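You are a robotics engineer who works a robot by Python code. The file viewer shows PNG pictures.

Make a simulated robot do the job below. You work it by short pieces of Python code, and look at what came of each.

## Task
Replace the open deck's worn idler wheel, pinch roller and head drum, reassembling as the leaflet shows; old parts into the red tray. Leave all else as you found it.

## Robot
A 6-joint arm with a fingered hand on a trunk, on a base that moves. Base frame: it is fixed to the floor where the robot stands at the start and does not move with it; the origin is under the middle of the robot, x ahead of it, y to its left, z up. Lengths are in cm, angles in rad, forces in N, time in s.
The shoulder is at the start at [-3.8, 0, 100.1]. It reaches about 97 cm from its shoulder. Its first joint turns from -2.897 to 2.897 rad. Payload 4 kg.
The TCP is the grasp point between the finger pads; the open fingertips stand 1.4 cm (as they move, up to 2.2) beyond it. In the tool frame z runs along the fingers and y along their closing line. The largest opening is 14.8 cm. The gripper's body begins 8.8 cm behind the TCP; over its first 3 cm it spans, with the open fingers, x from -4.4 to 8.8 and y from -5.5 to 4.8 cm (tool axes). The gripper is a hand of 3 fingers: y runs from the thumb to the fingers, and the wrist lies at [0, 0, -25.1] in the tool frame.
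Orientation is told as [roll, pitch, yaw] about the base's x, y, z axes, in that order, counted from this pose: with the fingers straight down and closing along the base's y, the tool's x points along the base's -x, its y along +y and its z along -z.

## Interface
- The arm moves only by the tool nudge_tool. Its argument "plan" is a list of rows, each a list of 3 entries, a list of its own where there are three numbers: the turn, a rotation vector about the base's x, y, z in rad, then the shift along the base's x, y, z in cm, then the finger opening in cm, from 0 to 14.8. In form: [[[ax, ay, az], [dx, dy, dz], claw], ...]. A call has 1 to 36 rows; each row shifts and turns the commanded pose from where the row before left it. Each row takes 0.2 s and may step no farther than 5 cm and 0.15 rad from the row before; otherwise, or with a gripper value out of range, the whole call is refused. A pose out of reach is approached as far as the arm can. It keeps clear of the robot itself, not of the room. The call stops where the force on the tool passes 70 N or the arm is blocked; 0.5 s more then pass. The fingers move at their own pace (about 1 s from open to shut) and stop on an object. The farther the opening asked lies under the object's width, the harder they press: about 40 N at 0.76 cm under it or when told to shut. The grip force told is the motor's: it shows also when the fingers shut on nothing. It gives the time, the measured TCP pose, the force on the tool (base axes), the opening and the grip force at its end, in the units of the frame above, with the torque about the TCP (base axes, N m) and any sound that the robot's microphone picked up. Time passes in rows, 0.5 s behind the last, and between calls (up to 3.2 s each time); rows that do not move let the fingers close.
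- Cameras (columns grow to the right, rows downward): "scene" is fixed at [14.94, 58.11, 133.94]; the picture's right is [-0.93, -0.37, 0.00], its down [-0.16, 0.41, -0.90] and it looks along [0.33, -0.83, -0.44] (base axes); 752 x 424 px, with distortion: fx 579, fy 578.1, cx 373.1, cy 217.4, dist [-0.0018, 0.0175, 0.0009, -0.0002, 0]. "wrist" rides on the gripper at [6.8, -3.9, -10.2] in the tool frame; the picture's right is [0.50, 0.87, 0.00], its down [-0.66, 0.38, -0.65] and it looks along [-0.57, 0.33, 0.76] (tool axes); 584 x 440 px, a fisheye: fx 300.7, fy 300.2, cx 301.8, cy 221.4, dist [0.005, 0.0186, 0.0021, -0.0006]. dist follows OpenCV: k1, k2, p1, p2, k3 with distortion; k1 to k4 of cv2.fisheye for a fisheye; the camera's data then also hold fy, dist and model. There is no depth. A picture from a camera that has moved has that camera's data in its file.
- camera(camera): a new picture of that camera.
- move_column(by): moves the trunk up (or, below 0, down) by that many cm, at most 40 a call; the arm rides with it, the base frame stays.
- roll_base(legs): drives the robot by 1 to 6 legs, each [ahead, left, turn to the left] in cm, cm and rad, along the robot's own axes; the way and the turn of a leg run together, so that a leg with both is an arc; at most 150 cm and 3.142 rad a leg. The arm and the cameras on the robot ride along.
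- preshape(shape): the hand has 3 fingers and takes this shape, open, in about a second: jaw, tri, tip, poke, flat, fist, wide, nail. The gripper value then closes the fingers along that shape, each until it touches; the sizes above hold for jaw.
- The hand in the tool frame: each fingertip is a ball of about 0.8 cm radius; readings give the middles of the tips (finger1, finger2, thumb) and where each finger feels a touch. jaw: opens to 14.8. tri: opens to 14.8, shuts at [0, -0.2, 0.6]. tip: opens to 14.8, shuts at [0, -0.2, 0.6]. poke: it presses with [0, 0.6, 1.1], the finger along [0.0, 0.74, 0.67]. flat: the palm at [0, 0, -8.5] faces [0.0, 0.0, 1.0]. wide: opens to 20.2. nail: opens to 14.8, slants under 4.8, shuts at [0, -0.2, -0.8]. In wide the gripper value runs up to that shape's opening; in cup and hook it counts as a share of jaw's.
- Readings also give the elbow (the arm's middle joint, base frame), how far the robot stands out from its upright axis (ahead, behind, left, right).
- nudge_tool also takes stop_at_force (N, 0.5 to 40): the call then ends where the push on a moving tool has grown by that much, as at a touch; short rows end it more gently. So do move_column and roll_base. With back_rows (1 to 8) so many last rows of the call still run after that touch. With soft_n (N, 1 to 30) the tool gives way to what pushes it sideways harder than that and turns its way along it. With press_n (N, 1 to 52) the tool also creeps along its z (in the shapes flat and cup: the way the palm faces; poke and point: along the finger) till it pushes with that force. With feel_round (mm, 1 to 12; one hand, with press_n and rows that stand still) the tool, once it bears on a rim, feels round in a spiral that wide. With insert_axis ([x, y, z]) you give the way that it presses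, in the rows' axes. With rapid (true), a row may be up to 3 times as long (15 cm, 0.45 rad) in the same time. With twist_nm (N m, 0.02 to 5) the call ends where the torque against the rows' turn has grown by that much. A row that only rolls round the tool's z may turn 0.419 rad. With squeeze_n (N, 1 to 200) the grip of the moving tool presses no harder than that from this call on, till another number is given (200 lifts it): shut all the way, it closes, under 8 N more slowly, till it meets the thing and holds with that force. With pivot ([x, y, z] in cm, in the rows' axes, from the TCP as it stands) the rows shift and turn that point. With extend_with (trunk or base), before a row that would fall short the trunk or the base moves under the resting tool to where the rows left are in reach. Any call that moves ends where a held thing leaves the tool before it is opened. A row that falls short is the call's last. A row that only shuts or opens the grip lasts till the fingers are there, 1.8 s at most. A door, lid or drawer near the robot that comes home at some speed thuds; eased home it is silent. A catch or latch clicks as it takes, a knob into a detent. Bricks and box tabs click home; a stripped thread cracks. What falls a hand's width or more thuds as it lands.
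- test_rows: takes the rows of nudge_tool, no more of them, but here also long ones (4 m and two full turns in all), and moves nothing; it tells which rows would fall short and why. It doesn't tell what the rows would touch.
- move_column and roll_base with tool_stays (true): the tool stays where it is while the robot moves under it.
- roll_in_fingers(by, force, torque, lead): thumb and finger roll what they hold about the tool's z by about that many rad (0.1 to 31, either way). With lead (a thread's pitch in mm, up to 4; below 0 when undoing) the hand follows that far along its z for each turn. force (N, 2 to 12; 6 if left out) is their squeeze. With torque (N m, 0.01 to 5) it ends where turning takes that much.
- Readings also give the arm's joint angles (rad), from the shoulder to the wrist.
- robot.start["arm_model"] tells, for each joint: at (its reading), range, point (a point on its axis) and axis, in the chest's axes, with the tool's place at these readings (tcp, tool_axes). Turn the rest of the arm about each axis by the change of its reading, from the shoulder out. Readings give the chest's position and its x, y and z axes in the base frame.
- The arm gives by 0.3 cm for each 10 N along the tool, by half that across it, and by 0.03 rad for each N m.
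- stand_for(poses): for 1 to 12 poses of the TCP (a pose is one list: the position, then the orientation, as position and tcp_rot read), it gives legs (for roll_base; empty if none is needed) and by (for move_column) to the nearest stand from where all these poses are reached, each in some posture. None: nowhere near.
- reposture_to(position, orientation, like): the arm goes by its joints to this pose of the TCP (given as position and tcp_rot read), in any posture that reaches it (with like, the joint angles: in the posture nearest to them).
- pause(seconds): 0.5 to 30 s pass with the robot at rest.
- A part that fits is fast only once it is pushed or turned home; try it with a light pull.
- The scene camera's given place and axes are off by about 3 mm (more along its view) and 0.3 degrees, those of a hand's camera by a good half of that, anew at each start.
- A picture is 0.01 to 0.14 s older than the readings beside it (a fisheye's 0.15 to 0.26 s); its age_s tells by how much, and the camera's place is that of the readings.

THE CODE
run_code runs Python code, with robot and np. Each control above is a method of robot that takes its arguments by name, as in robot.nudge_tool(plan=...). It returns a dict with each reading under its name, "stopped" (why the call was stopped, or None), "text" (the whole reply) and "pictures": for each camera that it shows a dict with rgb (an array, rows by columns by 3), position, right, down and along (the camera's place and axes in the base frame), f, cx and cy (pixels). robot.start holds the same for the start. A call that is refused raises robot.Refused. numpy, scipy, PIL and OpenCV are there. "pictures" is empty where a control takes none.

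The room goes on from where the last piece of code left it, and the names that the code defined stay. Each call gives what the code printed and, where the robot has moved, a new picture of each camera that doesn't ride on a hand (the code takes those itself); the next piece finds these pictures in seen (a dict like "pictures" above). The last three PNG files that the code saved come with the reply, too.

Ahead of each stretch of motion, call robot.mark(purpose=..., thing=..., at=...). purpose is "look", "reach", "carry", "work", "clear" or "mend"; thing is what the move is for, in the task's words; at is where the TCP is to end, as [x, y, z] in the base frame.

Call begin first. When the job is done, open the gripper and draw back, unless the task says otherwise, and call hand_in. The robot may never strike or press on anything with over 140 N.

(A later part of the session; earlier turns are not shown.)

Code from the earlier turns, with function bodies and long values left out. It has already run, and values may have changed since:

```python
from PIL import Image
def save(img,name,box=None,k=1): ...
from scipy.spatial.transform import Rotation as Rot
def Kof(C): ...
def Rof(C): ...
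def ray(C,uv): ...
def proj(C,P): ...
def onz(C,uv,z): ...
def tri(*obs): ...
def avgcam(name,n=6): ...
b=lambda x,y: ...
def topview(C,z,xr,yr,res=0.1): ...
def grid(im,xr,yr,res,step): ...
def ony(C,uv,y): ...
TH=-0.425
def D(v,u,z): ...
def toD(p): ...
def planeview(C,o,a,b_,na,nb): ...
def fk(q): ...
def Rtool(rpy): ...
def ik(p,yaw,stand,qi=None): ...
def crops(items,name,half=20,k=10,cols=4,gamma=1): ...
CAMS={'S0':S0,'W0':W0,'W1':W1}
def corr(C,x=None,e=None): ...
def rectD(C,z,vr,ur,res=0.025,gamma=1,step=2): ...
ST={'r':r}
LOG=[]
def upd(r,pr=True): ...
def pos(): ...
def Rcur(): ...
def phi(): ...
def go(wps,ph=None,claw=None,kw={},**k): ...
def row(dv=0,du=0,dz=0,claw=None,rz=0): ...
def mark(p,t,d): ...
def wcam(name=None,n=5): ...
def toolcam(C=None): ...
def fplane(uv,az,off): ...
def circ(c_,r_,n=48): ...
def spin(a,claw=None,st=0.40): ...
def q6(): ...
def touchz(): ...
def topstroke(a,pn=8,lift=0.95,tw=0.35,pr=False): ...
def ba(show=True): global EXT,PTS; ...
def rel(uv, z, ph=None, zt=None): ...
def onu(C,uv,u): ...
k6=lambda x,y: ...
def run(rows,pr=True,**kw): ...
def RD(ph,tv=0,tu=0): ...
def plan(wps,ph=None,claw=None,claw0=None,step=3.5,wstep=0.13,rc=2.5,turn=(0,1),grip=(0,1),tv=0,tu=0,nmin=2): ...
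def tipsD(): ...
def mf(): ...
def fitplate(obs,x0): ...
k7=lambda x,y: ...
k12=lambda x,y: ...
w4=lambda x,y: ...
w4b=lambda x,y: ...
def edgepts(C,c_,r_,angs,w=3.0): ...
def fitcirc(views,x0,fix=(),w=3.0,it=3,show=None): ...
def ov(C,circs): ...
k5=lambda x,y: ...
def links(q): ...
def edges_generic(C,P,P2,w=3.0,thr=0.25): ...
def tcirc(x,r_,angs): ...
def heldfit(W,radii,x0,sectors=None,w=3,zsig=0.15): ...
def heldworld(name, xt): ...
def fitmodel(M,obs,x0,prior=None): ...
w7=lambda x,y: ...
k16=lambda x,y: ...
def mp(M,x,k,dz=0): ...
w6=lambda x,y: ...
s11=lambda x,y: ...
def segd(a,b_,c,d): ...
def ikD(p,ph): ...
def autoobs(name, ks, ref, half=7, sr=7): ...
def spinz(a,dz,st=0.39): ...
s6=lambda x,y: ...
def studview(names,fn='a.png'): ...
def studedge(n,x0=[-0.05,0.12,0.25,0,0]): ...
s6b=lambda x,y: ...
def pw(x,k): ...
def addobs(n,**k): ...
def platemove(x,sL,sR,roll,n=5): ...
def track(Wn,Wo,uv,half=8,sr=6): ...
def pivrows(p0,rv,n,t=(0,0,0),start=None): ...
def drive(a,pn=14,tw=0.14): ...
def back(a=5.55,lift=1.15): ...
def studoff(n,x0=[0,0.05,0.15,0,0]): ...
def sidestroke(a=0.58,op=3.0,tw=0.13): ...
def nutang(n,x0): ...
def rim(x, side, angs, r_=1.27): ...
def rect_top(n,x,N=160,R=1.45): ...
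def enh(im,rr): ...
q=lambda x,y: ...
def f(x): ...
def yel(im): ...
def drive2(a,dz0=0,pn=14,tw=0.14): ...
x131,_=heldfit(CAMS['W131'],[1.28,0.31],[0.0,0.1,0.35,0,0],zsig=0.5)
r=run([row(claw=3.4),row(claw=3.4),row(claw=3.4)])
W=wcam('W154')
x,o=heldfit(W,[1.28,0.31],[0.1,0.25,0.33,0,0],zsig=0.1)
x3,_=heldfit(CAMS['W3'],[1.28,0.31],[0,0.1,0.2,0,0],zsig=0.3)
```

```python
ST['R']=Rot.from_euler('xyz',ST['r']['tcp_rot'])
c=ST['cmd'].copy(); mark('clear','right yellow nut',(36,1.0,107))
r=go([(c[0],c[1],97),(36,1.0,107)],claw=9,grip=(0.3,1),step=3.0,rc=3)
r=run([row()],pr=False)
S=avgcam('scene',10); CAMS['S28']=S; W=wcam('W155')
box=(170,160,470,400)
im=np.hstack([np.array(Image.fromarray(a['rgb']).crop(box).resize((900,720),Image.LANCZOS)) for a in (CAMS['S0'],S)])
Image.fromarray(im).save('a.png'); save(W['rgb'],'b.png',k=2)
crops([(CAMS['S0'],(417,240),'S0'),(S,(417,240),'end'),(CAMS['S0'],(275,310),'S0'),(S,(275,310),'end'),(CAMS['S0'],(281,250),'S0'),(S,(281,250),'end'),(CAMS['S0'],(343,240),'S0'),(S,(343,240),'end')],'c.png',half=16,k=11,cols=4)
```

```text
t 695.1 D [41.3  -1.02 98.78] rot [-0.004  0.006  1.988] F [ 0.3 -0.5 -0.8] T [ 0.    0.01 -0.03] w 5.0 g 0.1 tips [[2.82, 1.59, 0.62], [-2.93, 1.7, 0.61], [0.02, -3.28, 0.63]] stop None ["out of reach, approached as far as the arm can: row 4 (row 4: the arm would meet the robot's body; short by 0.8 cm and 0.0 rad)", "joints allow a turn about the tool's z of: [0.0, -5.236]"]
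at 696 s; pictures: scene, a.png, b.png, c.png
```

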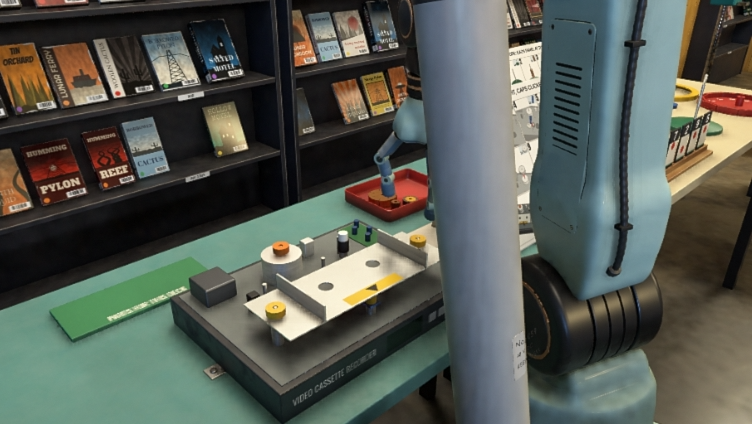

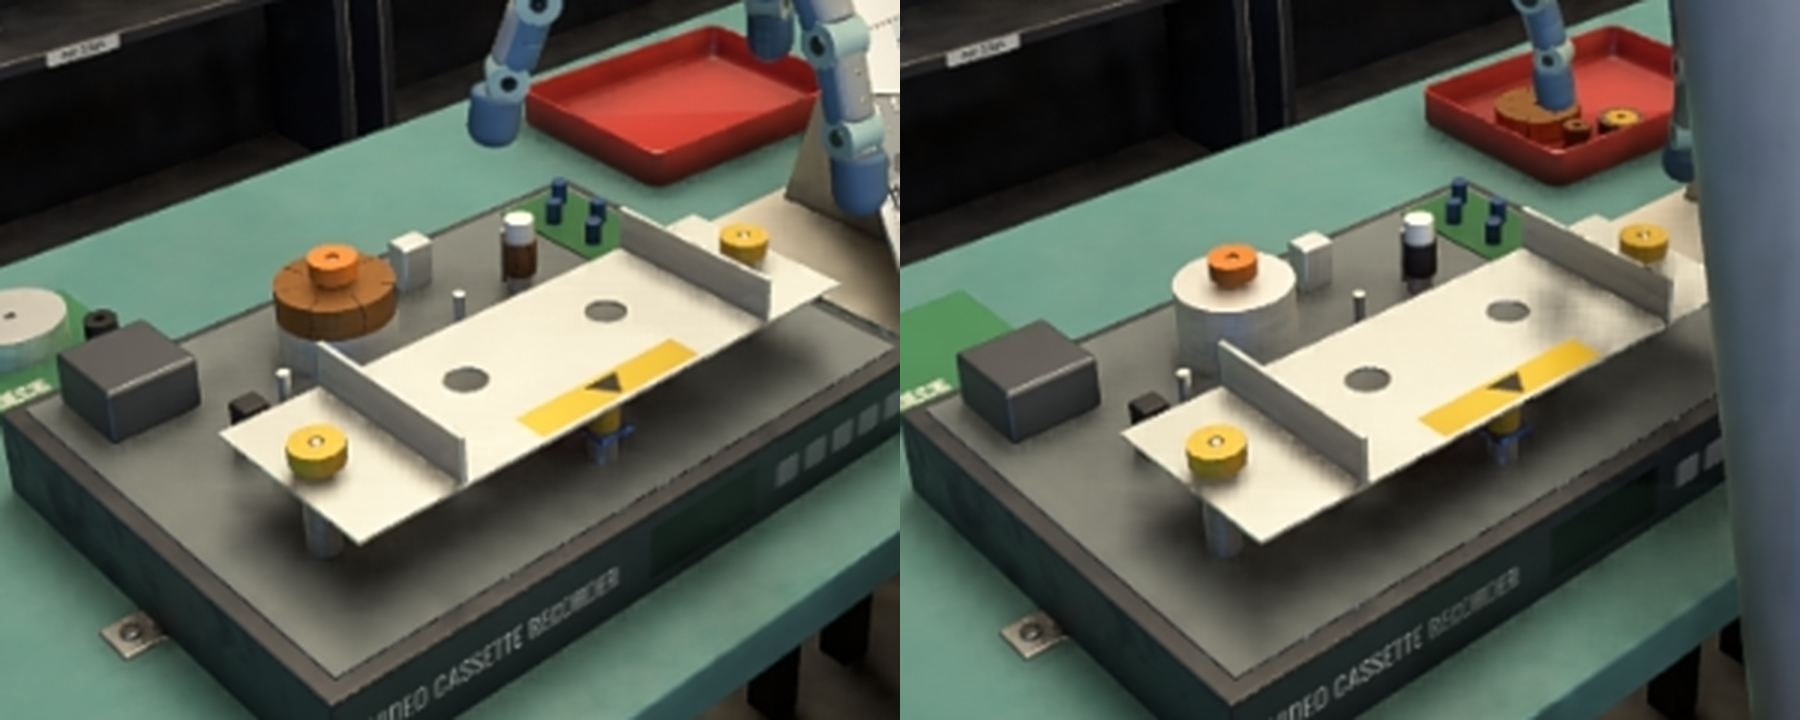

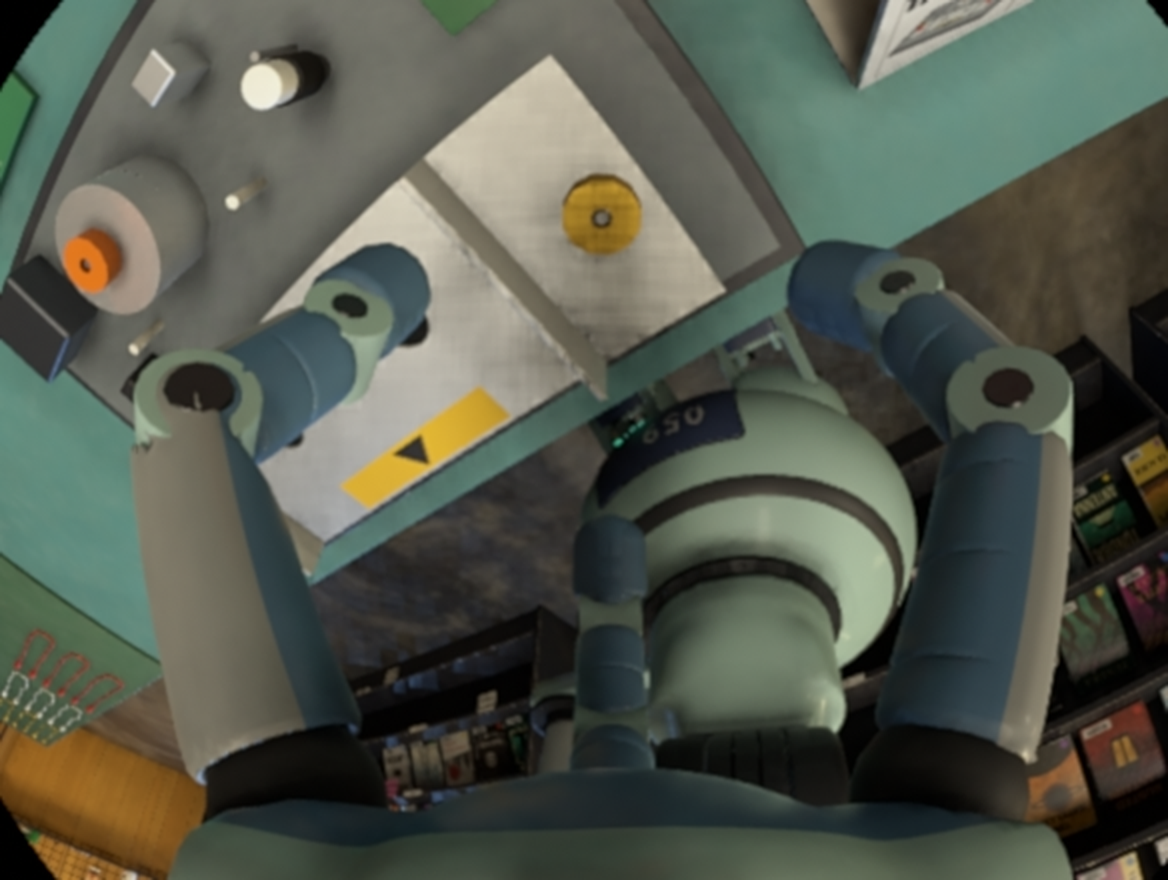

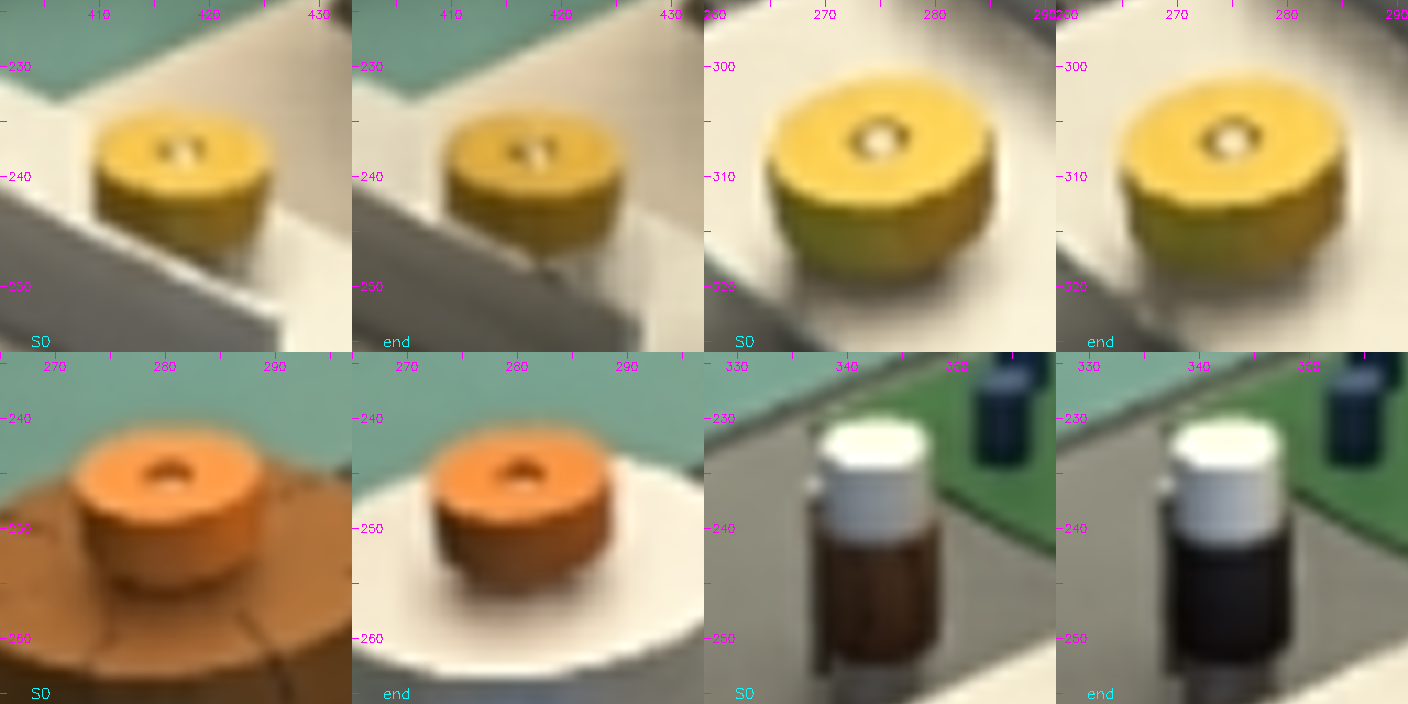

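```python
ST['cmd']=pos().copy(); ST['R']=Rot.from_euler('xyz',ST['r']['tcp_rot'])
tgt=(44.5,2.0,107)
rows=plan([tgt],claw=9,claw0=9,step=3.0)
t=robot.test_rows(plan=rows); print(t['text'])
```

```text
every row is in reach
fingertips at the last pose, as now bent (base frame): [[38.8, -21.1, 106.4], [38.9, -12.0, 106.4], [46.8, -16.6, 106.4]]
at 696 s; pictures: scene
```

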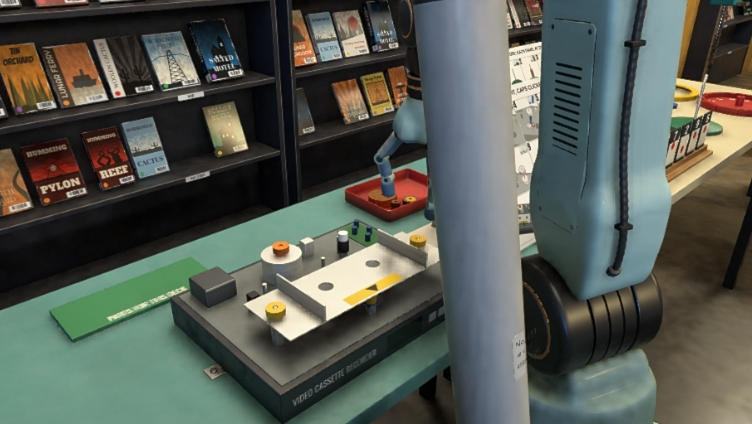

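```python
mark('clear','deck',tgt)
r=run(rows)
S=avgcam('scene',10); CAMS['S29']=S
im=np.vstack([CAMS['S0']['rgb'],S['rgb']]); save(im,'a.png',k=1.6)
crops([(S,(392,198),'tray'),(CAMS['S0'],(372,303),'S0 link'),(S,(372,303),'end link')],'b.png',half=30,k=8,cols=3)
```

```text
t 697.1 D [ 44.58   2.13 106.98] rot [-0.001  0.006  1.988] F [ 0.4 -0.9  0.5] T [0. 0. 0.] w 8.98 g 0.0 tips [[4.6, 2.58, 0.58], [-4.59, 2.58, 0.59], [0.05, -5.3, 0.58]] stop None ["joints allow a turn about the tool's z of: [0.524, -5.411]"]
at 697 s; pictures: scene, a.png, b.png
```

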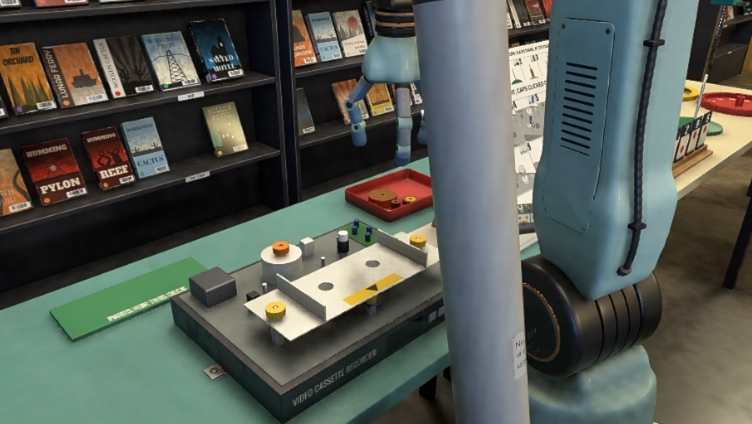

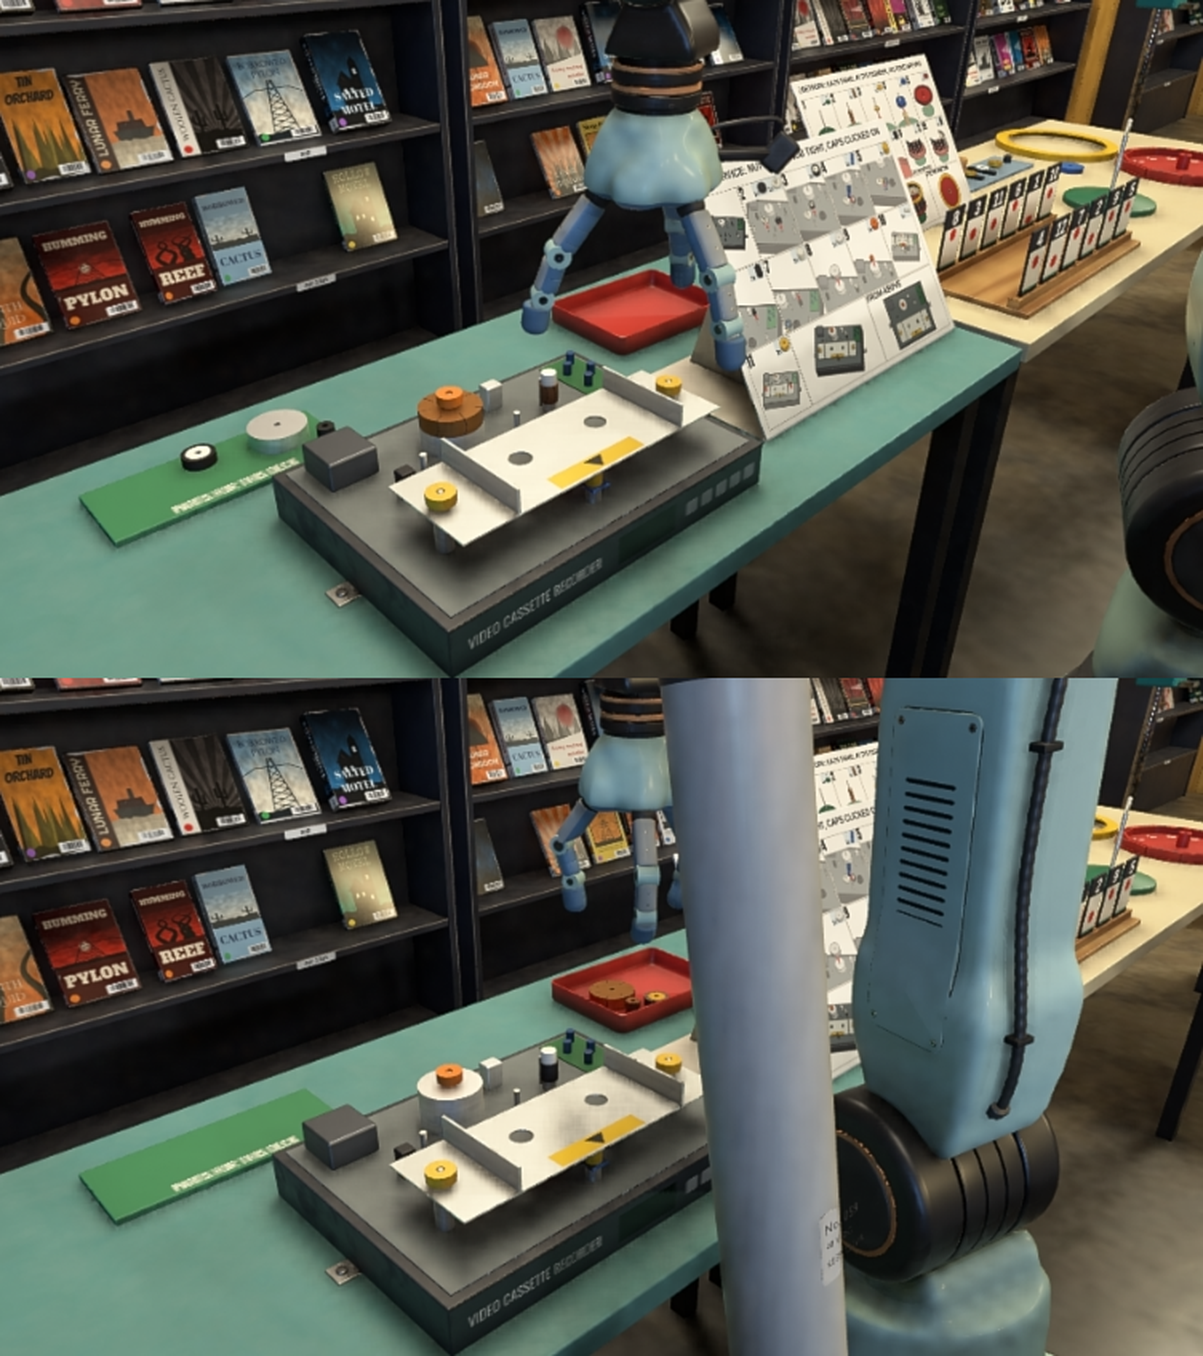

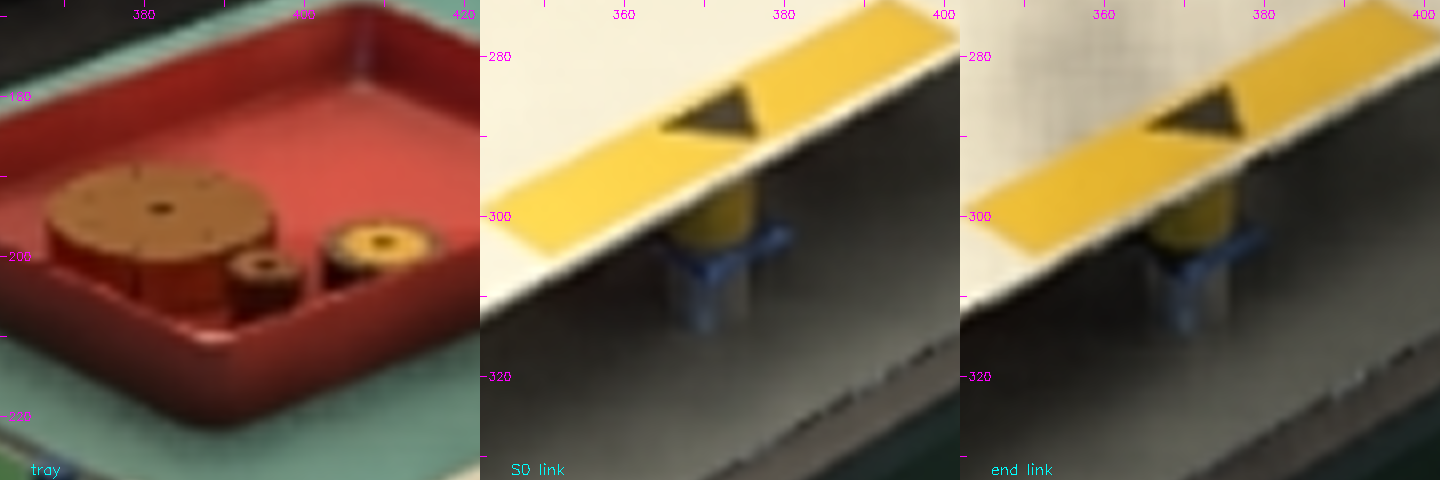

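Request:
hand_in()

```text
Handed in.
```

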